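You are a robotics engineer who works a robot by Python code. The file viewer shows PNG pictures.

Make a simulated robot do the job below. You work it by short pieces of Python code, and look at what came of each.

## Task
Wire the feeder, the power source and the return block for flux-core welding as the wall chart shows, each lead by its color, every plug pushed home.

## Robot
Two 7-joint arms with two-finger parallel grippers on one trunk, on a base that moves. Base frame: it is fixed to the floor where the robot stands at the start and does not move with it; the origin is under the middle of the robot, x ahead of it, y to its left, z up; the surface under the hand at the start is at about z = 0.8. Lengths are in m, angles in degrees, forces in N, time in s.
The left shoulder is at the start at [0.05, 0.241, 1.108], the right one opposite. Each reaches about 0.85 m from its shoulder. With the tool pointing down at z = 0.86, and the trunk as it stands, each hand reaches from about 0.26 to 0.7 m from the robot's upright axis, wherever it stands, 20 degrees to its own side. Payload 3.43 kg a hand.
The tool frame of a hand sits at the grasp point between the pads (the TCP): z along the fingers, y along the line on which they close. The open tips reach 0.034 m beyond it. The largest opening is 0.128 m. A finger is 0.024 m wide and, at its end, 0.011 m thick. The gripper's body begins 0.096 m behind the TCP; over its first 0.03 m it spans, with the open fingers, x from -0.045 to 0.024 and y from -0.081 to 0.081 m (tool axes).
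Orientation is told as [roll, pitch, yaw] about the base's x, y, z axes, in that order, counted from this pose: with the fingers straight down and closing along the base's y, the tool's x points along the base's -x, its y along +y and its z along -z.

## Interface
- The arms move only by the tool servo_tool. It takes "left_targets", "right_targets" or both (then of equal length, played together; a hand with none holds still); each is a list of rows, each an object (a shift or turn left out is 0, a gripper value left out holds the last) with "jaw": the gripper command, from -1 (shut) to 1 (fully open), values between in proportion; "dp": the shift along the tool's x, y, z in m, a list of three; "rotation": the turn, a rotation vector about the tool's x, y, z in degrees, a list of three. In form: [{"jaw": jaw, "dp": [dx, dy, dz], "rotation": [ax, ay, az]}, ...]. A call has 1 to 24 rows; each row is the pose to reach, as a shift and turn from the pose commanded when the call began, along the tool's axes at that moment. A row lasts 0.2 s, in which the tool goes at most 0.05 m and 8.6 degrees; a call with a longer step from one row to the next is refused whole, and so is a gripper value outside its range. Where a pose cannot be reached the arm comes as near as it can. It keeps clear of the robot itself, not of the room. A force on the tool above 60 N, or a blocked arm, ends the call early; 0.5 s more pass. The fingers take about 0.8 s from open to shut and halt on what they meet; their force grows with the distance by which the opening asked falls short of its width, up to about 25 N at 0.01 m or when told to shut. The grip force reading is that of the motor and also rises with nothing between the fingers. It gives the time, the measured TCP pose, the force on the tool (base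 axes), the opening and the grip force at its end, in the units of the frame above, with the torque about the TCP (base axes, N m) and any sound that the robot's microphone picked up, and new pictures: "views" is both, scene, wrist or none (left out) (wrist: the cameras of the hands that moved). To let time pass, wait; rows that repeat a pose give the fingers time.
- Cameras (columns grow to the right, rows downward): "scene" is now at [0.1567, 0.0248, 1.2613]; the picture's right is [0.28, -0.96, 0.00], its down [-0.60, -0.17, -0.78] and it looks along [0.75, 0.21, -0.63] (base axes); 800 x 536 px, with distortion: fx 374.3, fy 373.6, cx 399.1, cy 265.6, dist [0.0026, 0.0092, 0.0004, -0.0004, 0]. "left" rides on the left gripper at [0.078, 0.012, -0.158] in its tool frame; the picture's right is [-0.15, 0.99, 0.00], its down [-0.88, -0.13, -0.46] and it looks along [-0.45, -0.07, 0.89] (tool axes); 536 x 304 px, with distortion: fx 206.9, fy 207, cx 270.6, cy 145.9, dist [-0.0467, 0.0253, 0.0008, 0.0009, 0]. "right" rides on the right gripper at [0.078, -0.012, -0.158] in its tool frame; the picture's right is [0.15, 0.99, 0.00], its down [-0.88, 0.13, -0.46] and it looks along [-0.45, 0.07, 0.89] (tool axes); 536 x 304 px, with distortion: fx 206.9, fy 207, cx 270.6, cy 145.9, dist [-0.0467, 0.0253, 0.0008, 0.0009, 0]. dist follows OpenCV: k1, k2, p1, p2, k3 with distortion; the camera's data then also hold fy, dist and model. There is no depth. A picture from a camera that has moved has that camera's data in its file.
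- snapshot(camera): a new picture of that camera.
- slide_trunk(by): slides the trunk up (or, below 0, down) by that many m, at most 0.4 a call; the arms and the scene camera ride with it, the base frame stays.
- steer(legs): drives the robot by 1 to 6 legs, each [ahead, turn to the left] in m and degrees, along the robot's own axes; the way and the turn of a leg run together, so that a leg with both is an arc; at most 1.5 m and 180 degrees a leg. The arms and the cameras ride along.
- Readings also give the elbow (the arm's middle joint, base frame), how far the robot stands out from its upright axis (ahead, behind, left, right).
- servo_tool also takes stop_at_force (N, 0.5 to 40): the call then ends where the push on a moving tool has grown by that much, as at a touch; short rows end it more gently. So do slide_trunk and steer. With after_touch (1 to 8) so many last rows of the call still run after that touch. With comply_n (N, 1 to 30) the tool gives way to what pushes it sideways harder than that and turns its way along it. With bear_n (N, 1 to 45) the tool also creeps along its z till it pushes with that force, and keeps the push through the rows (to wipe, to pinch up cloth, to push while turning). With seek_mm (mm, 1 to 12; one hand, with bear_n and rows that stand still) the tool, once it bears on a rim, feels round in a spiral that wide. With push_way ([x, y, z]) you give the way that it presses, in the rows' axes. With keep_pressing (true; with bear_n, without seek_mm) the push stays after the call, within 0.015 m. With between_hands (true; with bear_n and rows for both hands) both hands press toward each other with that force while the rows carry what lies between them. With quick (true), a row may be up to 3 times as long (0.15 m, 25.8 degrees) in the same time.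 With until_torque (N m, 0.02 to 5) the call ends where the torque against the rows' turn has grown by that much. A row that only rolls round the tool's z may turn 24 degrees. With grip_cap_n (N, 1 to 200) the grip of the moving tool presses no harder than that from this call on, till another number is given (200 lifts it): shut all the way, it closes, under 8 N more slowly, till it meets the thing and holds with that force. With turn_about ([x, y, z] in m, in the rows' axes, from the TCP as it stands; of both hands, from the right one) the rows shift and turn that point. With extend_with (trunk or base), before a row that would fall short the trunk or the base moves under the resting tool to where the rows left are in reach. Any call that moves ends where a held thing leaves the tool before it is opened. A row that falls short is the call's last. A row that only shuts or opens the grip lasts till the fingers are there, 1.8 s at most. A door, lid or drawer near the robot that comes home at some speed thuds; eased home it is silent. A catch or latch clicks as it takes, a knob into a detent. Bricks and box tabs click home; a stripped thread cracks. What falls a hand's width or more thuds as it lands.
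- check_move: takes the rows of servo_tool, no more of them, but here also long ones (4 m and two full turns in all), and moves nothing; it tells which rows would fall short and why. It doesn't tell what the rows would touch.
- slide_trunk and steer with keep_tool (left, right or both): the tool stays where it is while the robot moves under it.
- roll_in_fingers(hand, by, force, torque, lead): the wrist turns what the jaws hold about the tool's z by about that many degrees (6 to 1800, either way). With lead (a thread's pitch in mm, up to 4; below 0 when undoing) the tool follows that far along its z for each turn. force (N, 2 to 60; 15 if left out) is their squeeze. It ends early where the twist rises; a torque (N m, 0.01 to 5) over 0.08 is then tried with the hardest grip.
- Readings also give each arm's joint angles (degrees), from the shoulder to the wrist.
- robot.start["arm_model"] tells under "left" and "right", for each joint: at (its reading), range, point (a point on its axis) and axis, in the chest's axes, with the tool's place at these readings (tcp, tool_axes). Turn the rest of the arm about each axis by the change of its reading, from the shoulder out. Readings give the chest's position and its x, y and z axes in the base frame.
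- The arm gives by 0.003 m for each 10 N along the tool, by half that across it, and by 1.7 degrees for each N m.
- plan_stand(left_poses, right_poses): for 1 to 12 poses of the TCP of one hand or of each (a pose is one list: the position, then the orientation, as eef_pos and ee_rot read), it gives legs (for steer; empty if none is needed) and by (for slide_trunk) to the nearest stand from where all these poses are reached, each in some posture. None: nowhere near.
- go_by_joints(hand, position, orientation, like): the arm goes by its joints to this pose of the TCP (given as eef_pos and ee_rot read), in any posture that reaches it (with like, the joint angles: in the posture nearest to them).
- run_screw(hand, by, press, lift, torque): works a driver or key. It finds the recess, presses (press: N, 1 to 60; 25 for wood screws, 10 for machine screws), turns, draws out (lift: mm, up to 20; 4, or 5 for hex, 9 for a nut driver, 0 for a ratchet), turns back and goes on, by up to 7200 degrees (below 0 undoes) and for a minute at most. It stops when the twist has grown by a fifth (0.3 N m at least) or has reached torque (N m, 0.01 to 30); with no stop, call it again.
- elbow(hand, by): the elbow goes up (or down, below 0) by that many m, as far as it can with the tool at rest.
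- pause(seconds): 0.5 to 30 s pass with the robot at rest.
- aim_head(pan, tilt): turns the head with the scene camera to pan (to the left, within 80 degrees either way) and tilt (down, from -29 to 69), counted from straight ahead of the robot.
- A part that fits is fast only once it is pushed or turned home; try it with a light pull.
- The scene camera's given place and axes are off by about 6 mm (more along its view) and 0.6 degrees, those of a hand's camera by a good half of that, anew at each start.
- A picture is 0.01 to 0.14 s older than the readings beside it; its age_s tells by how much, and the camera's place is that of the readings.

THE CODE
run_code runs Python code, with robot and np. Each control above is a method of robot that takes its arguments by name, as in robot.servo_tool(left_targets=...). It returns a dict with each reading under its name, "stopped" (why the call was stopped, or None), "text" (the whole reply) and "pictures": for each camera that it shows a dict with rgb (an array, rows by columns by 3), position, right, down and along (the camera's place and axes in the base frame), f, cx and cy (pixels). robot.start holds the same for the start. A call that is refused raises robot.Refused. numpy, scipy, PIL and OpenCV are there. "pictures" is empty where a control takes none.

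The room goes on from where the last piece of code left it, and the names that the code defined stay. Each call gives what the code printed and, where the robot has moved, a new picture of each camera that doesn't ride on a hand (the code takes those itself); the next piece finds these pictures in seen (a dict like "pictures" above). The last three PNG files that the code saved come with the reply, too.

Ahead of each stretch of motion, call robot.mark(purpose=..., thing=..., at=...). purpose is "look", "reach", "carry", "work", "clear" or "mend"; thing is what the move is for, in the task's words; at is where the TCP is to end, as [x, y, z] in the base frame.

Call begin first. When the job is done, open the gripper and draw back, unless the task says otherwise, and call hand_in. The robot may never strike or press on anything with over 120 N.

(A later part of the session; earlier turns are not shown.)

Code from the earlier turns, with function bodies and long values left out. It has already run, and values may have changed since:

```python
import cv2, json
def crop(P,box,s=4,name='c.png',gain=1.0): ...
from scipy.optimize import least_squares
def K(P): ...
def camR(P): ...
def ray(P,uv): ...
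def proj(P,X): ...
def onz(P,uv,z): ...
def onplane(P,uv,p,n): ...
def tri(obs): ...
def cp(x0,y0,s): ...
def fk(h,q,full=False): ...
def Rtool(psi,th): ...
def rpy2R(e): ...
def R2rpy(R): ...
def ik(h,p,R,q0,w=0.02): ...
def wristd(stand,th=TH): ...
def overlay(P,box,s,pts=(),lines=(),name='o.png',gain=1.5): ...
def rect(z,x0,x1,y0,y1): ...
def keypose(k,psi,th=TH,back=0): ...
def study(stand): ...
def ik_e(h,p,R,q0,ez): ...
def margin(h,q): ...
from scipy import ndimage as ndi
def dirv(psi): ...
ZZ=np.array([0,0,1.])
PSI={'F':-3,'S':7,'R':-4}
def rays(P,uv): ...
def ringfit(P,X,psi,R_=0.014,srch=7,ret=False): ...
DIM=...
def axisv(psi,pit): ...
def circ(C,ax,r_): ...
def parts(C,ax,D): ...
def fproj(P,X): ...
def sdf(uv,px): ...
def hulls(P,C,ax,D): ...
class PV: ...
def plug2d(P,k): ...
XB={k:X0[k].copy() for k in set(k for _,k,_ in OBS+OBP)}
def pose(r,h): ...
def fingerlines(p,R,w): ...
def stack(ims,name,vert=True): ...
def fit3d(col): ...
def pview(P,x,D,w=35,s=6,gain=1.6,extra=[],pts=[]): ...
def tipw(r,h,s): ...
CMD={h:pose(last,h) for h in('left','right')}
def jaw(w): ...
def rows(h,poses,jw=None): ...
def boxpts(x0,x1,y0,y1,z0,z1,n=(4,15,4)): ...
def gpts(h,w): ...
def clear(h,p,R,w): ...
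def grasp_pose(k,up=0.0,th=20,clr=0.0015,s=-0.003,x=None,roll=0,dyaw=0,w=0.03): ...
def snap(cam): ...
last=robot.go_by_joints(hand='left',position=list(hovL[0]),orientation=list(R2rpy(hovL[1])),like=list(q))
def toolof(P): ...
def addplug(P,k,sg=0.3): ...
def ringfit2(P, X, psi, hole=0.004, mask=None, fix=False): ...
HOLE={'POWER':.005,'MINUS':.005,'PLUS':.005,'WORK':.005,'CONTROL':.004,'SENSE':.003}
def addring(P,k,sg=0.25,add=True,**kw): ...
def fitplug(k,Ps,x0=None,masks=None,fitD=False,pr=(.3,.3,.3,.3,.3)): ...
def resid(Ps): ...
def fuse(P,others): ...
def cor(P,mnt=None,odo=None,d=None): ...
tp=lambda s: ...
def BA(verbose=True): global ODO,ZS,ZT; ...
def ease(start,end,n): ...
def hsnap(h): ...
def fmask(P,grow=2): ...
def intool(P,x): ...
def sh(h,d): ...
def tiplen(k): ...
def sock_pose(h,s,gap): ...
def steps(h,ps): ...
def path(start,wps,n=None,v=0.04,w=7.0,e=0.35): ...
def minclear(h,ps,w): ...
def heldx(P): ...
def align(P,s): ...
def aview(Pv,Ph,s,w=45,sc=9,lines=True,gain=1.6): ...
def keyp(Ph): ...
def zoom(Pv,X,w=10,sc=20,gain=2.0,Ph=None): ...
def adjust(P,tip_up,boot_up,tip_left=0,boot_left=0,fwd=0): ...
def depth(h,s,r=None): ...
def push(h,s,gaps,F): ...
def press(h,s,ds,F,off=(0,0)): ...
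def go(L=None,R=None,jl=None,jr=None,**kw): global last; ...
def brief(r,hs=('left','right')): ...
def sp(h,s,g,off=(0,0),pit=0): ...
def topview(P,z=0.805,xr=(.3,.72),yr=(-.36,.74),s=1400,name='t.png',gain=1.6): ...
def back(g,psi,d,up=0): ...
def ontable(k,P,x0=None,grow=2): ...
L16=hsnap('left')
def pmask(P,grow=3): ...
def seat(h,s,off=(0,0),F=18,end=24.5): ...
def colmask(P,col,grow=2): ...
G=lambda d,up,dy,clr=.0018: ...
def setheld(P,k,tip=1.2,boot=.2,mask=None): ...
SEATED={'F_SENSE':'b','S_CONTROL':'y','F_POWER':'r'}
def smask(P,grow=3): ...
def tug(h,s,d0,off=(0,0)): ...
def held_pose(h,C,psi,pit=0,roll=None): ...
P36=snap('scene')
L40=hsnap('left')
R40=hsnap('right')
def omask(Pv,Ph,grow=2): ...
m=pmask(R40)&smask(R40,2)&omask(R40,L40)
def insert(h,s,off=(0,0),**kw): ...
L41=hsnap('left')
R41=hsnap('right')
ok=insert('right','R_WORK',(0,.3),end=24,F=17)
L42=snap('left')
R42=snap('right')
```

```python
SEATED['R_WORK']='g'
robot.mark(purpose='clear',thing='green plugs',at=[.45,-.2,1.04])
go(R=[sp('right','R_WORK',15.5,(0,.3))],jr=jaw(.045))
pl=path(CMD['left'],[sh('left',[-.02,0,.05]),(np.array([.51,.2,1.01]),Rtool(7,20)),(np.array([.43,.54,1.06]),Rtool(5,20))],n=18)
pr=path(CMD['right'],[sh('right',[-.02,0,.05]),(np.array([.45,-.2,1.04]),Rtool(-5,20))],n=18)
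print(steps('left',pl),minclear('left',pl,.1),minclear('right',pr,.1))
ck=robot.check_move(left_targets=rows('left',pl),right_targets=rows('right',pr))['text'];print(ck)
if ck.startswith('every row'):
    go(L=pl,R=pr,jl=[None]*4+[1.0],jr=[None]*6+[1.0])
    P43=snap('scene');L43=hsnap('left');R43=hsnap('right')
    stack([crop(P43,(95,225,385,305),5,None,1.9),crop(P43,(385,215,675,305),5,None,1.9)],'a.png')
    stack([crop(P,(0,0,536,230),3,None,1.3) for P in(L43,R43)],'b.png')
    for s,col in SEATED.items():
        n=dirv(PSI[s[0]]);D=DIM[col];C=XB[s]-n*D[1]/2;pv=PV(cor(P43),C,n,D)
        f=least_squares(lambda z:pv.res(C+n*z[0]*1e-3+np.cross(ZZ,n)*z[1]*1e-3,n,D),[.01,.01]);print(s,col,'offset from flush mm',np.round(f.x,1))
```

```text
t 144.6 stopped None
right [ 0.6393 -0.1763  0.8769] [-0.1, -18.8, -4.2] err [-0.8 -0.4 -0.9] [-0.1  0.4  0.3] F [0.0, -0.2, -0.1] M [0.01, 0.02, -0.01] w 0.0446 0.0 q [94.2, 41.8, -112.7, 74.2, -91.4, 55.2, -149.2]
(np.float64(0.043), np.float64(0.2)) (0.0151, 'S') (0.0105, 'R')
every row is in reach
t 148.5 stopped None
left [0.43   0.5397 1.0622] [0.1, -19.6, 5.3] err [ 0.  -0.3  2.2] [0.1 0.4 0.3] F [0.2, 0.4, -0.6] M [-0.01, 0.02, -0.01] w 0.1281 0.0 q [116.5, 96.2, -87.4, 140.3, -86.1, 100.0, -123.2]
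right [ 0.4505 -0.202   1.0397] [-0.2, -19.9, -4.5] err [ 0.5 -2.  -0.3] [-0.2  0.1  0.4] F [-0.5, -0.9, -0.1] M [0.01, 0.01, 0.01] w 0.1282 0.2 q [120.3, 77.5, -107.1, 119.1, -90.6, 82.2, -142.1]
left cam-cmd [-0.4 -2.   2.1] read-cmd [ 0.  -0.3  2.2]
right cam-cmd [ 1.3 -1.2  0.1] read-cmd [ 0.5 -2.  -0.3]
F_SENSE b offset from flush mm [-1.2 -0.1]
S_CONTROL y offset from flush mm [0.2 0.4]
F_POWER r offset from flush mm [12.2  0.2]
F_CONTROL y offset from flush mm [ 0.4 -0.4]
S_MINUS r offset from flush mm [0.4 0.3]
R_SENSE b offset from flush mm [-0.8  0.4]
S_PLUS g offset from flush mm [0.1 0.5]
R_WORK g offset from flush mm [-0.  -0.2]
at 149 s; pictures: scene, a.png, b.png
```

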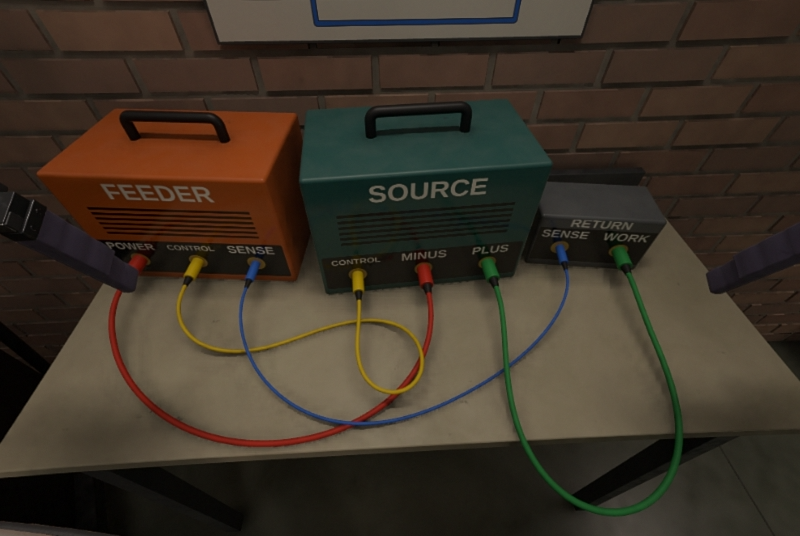

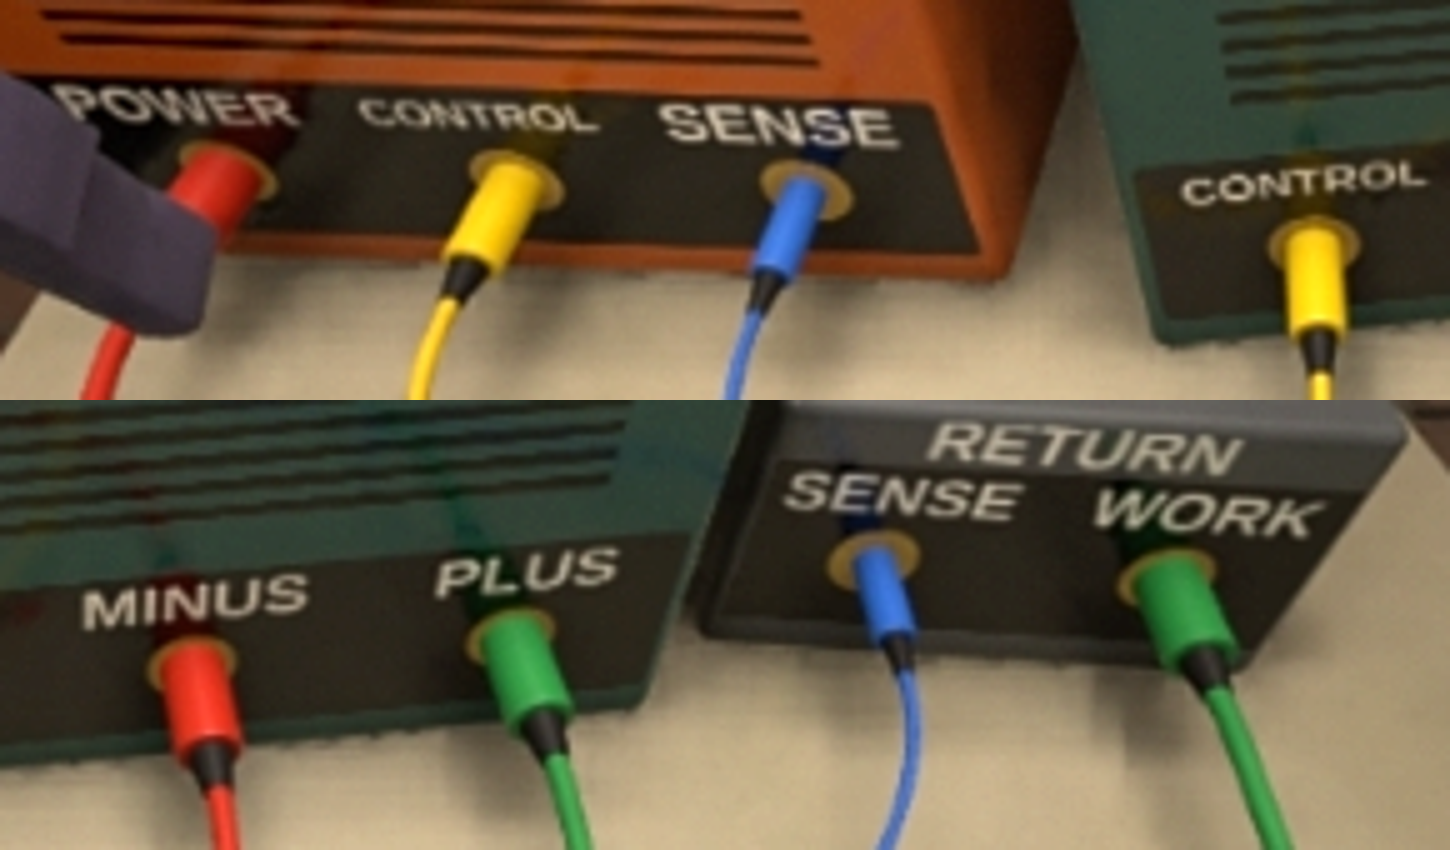

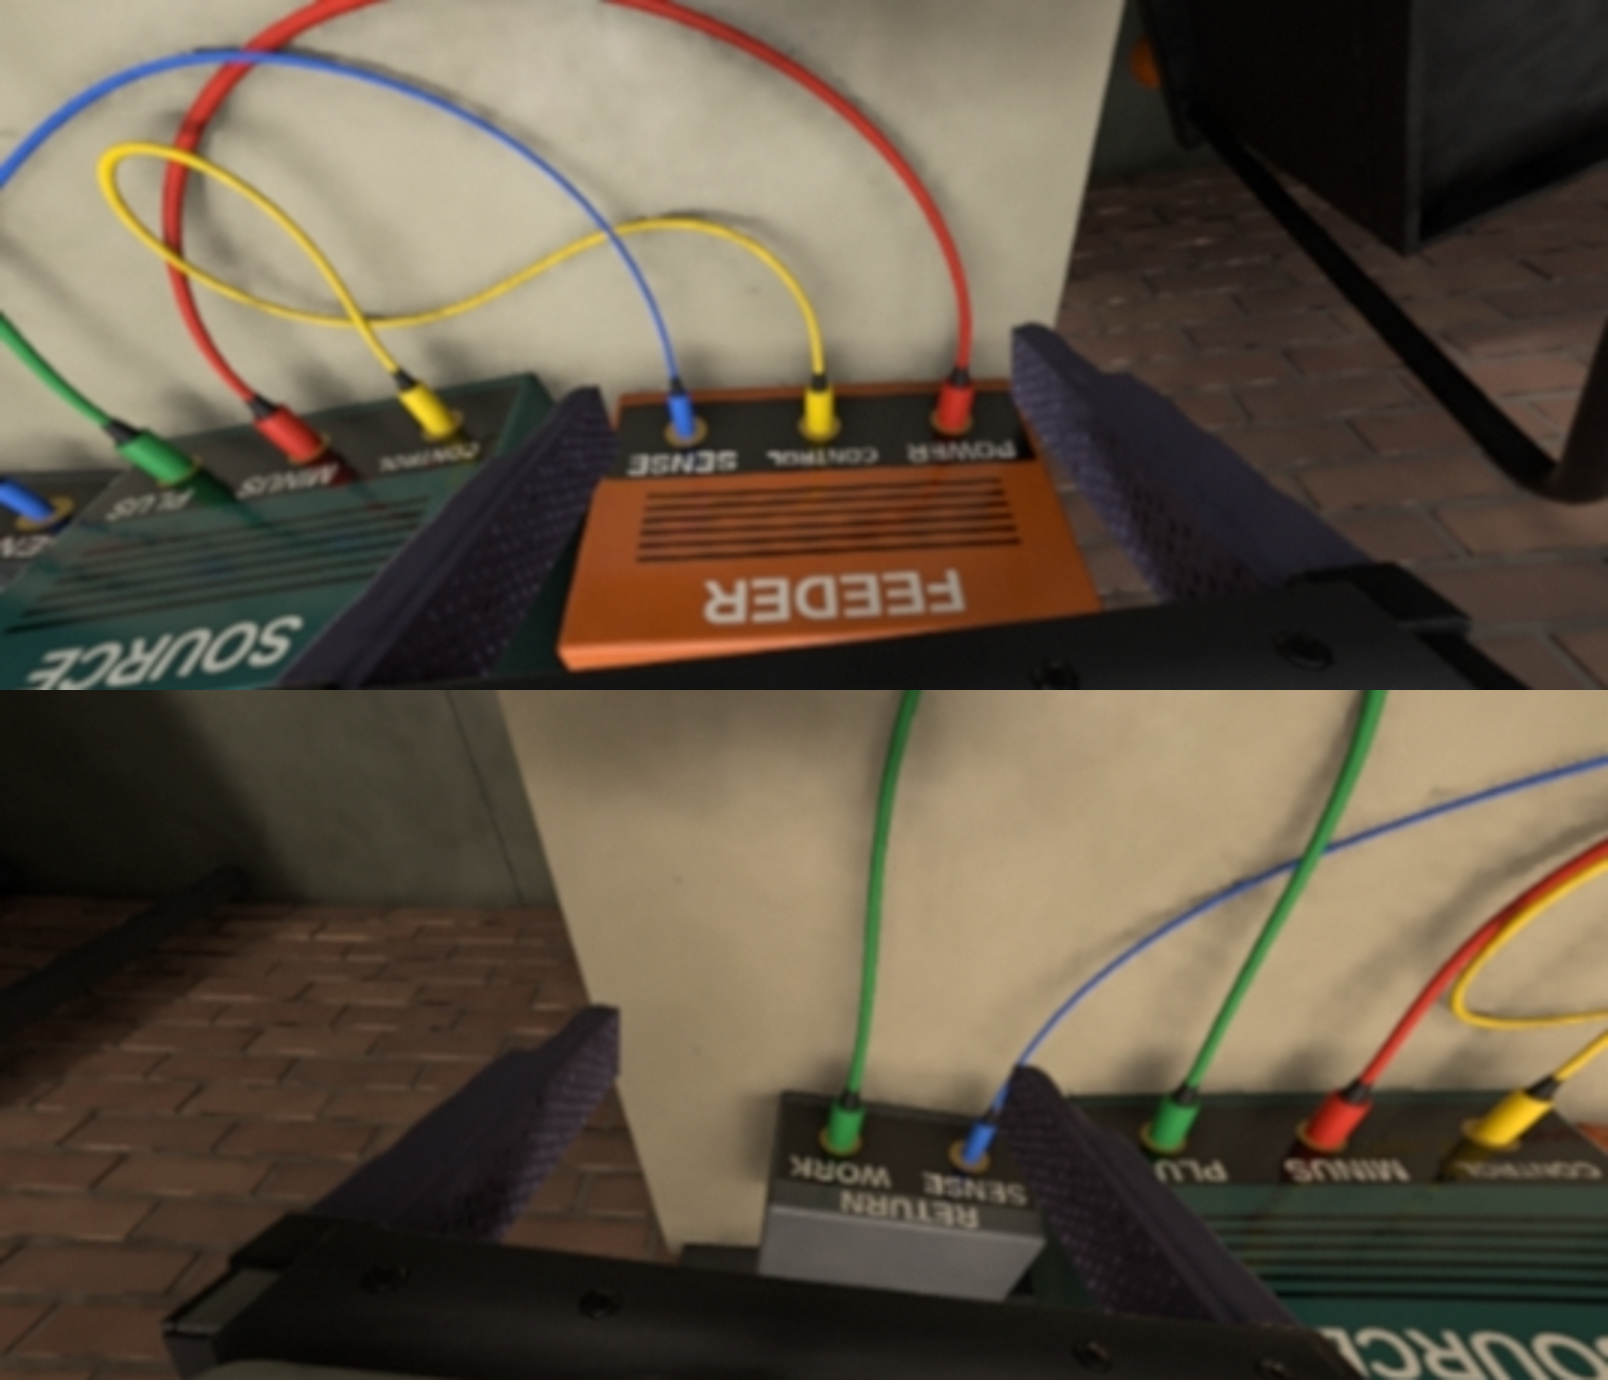

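```python
def flush(P,s):
    col=SEATED[s];n=dirv(PSI[s[0]]);D=DIM[col];Q=cor(P);X,_,_=ringfit2(Q,XB[s],PSI[s[0]],HOLE[s[2:]],mask=smask(P,1),fix=True);C=X-n*D[1]/2;pv=PV(Q,C,n,D)
    f=least_squares(lambda z:pv.res(C+n*z[0]*1e-3+np.cross(ZZ,n)*z[1]*1e-3,n,D),[.01,.01]);print(P['cam'],s,np.round(f.x,1))
for P,s in((L43,'F_POWER'),(P36,'F_POWER'),(L43,'F_CONTROL'),(L43,'F_SENSE'),(L16,'F_SENSE'),(L40,'R_SENSE'),(R40,'R_SENSE')): flush(P,s)
stack([crop(P,(115,240,285,295),8,None,1.9) for P in(P36,P43)],'a.png')
```

```text
left F_POWER [-1.  -0.7]
scene F_POWER [ 0.1 -0.5]
left F_CONTROL [-1.6 -0.4]
left F_SENSE [-0.8 -0.2]
left F_SENSE [0.8 0.5]
left R_SENSE [ 0.  -0.2]
right R_SENSE [0.1 0.8]
at 149 s; pictures: a.png
```

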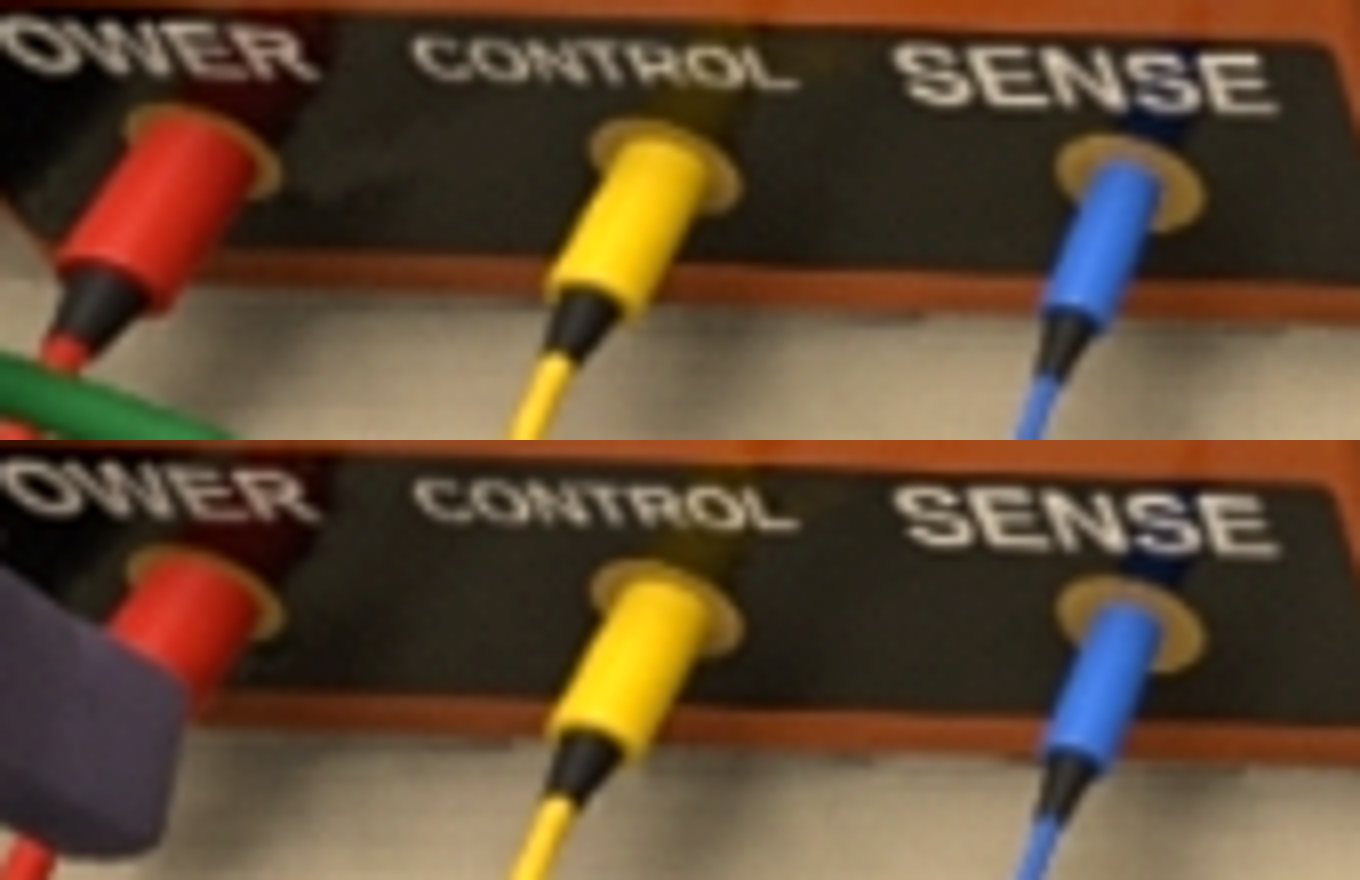

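Request:
hand_in()

```text
Handed in.
```

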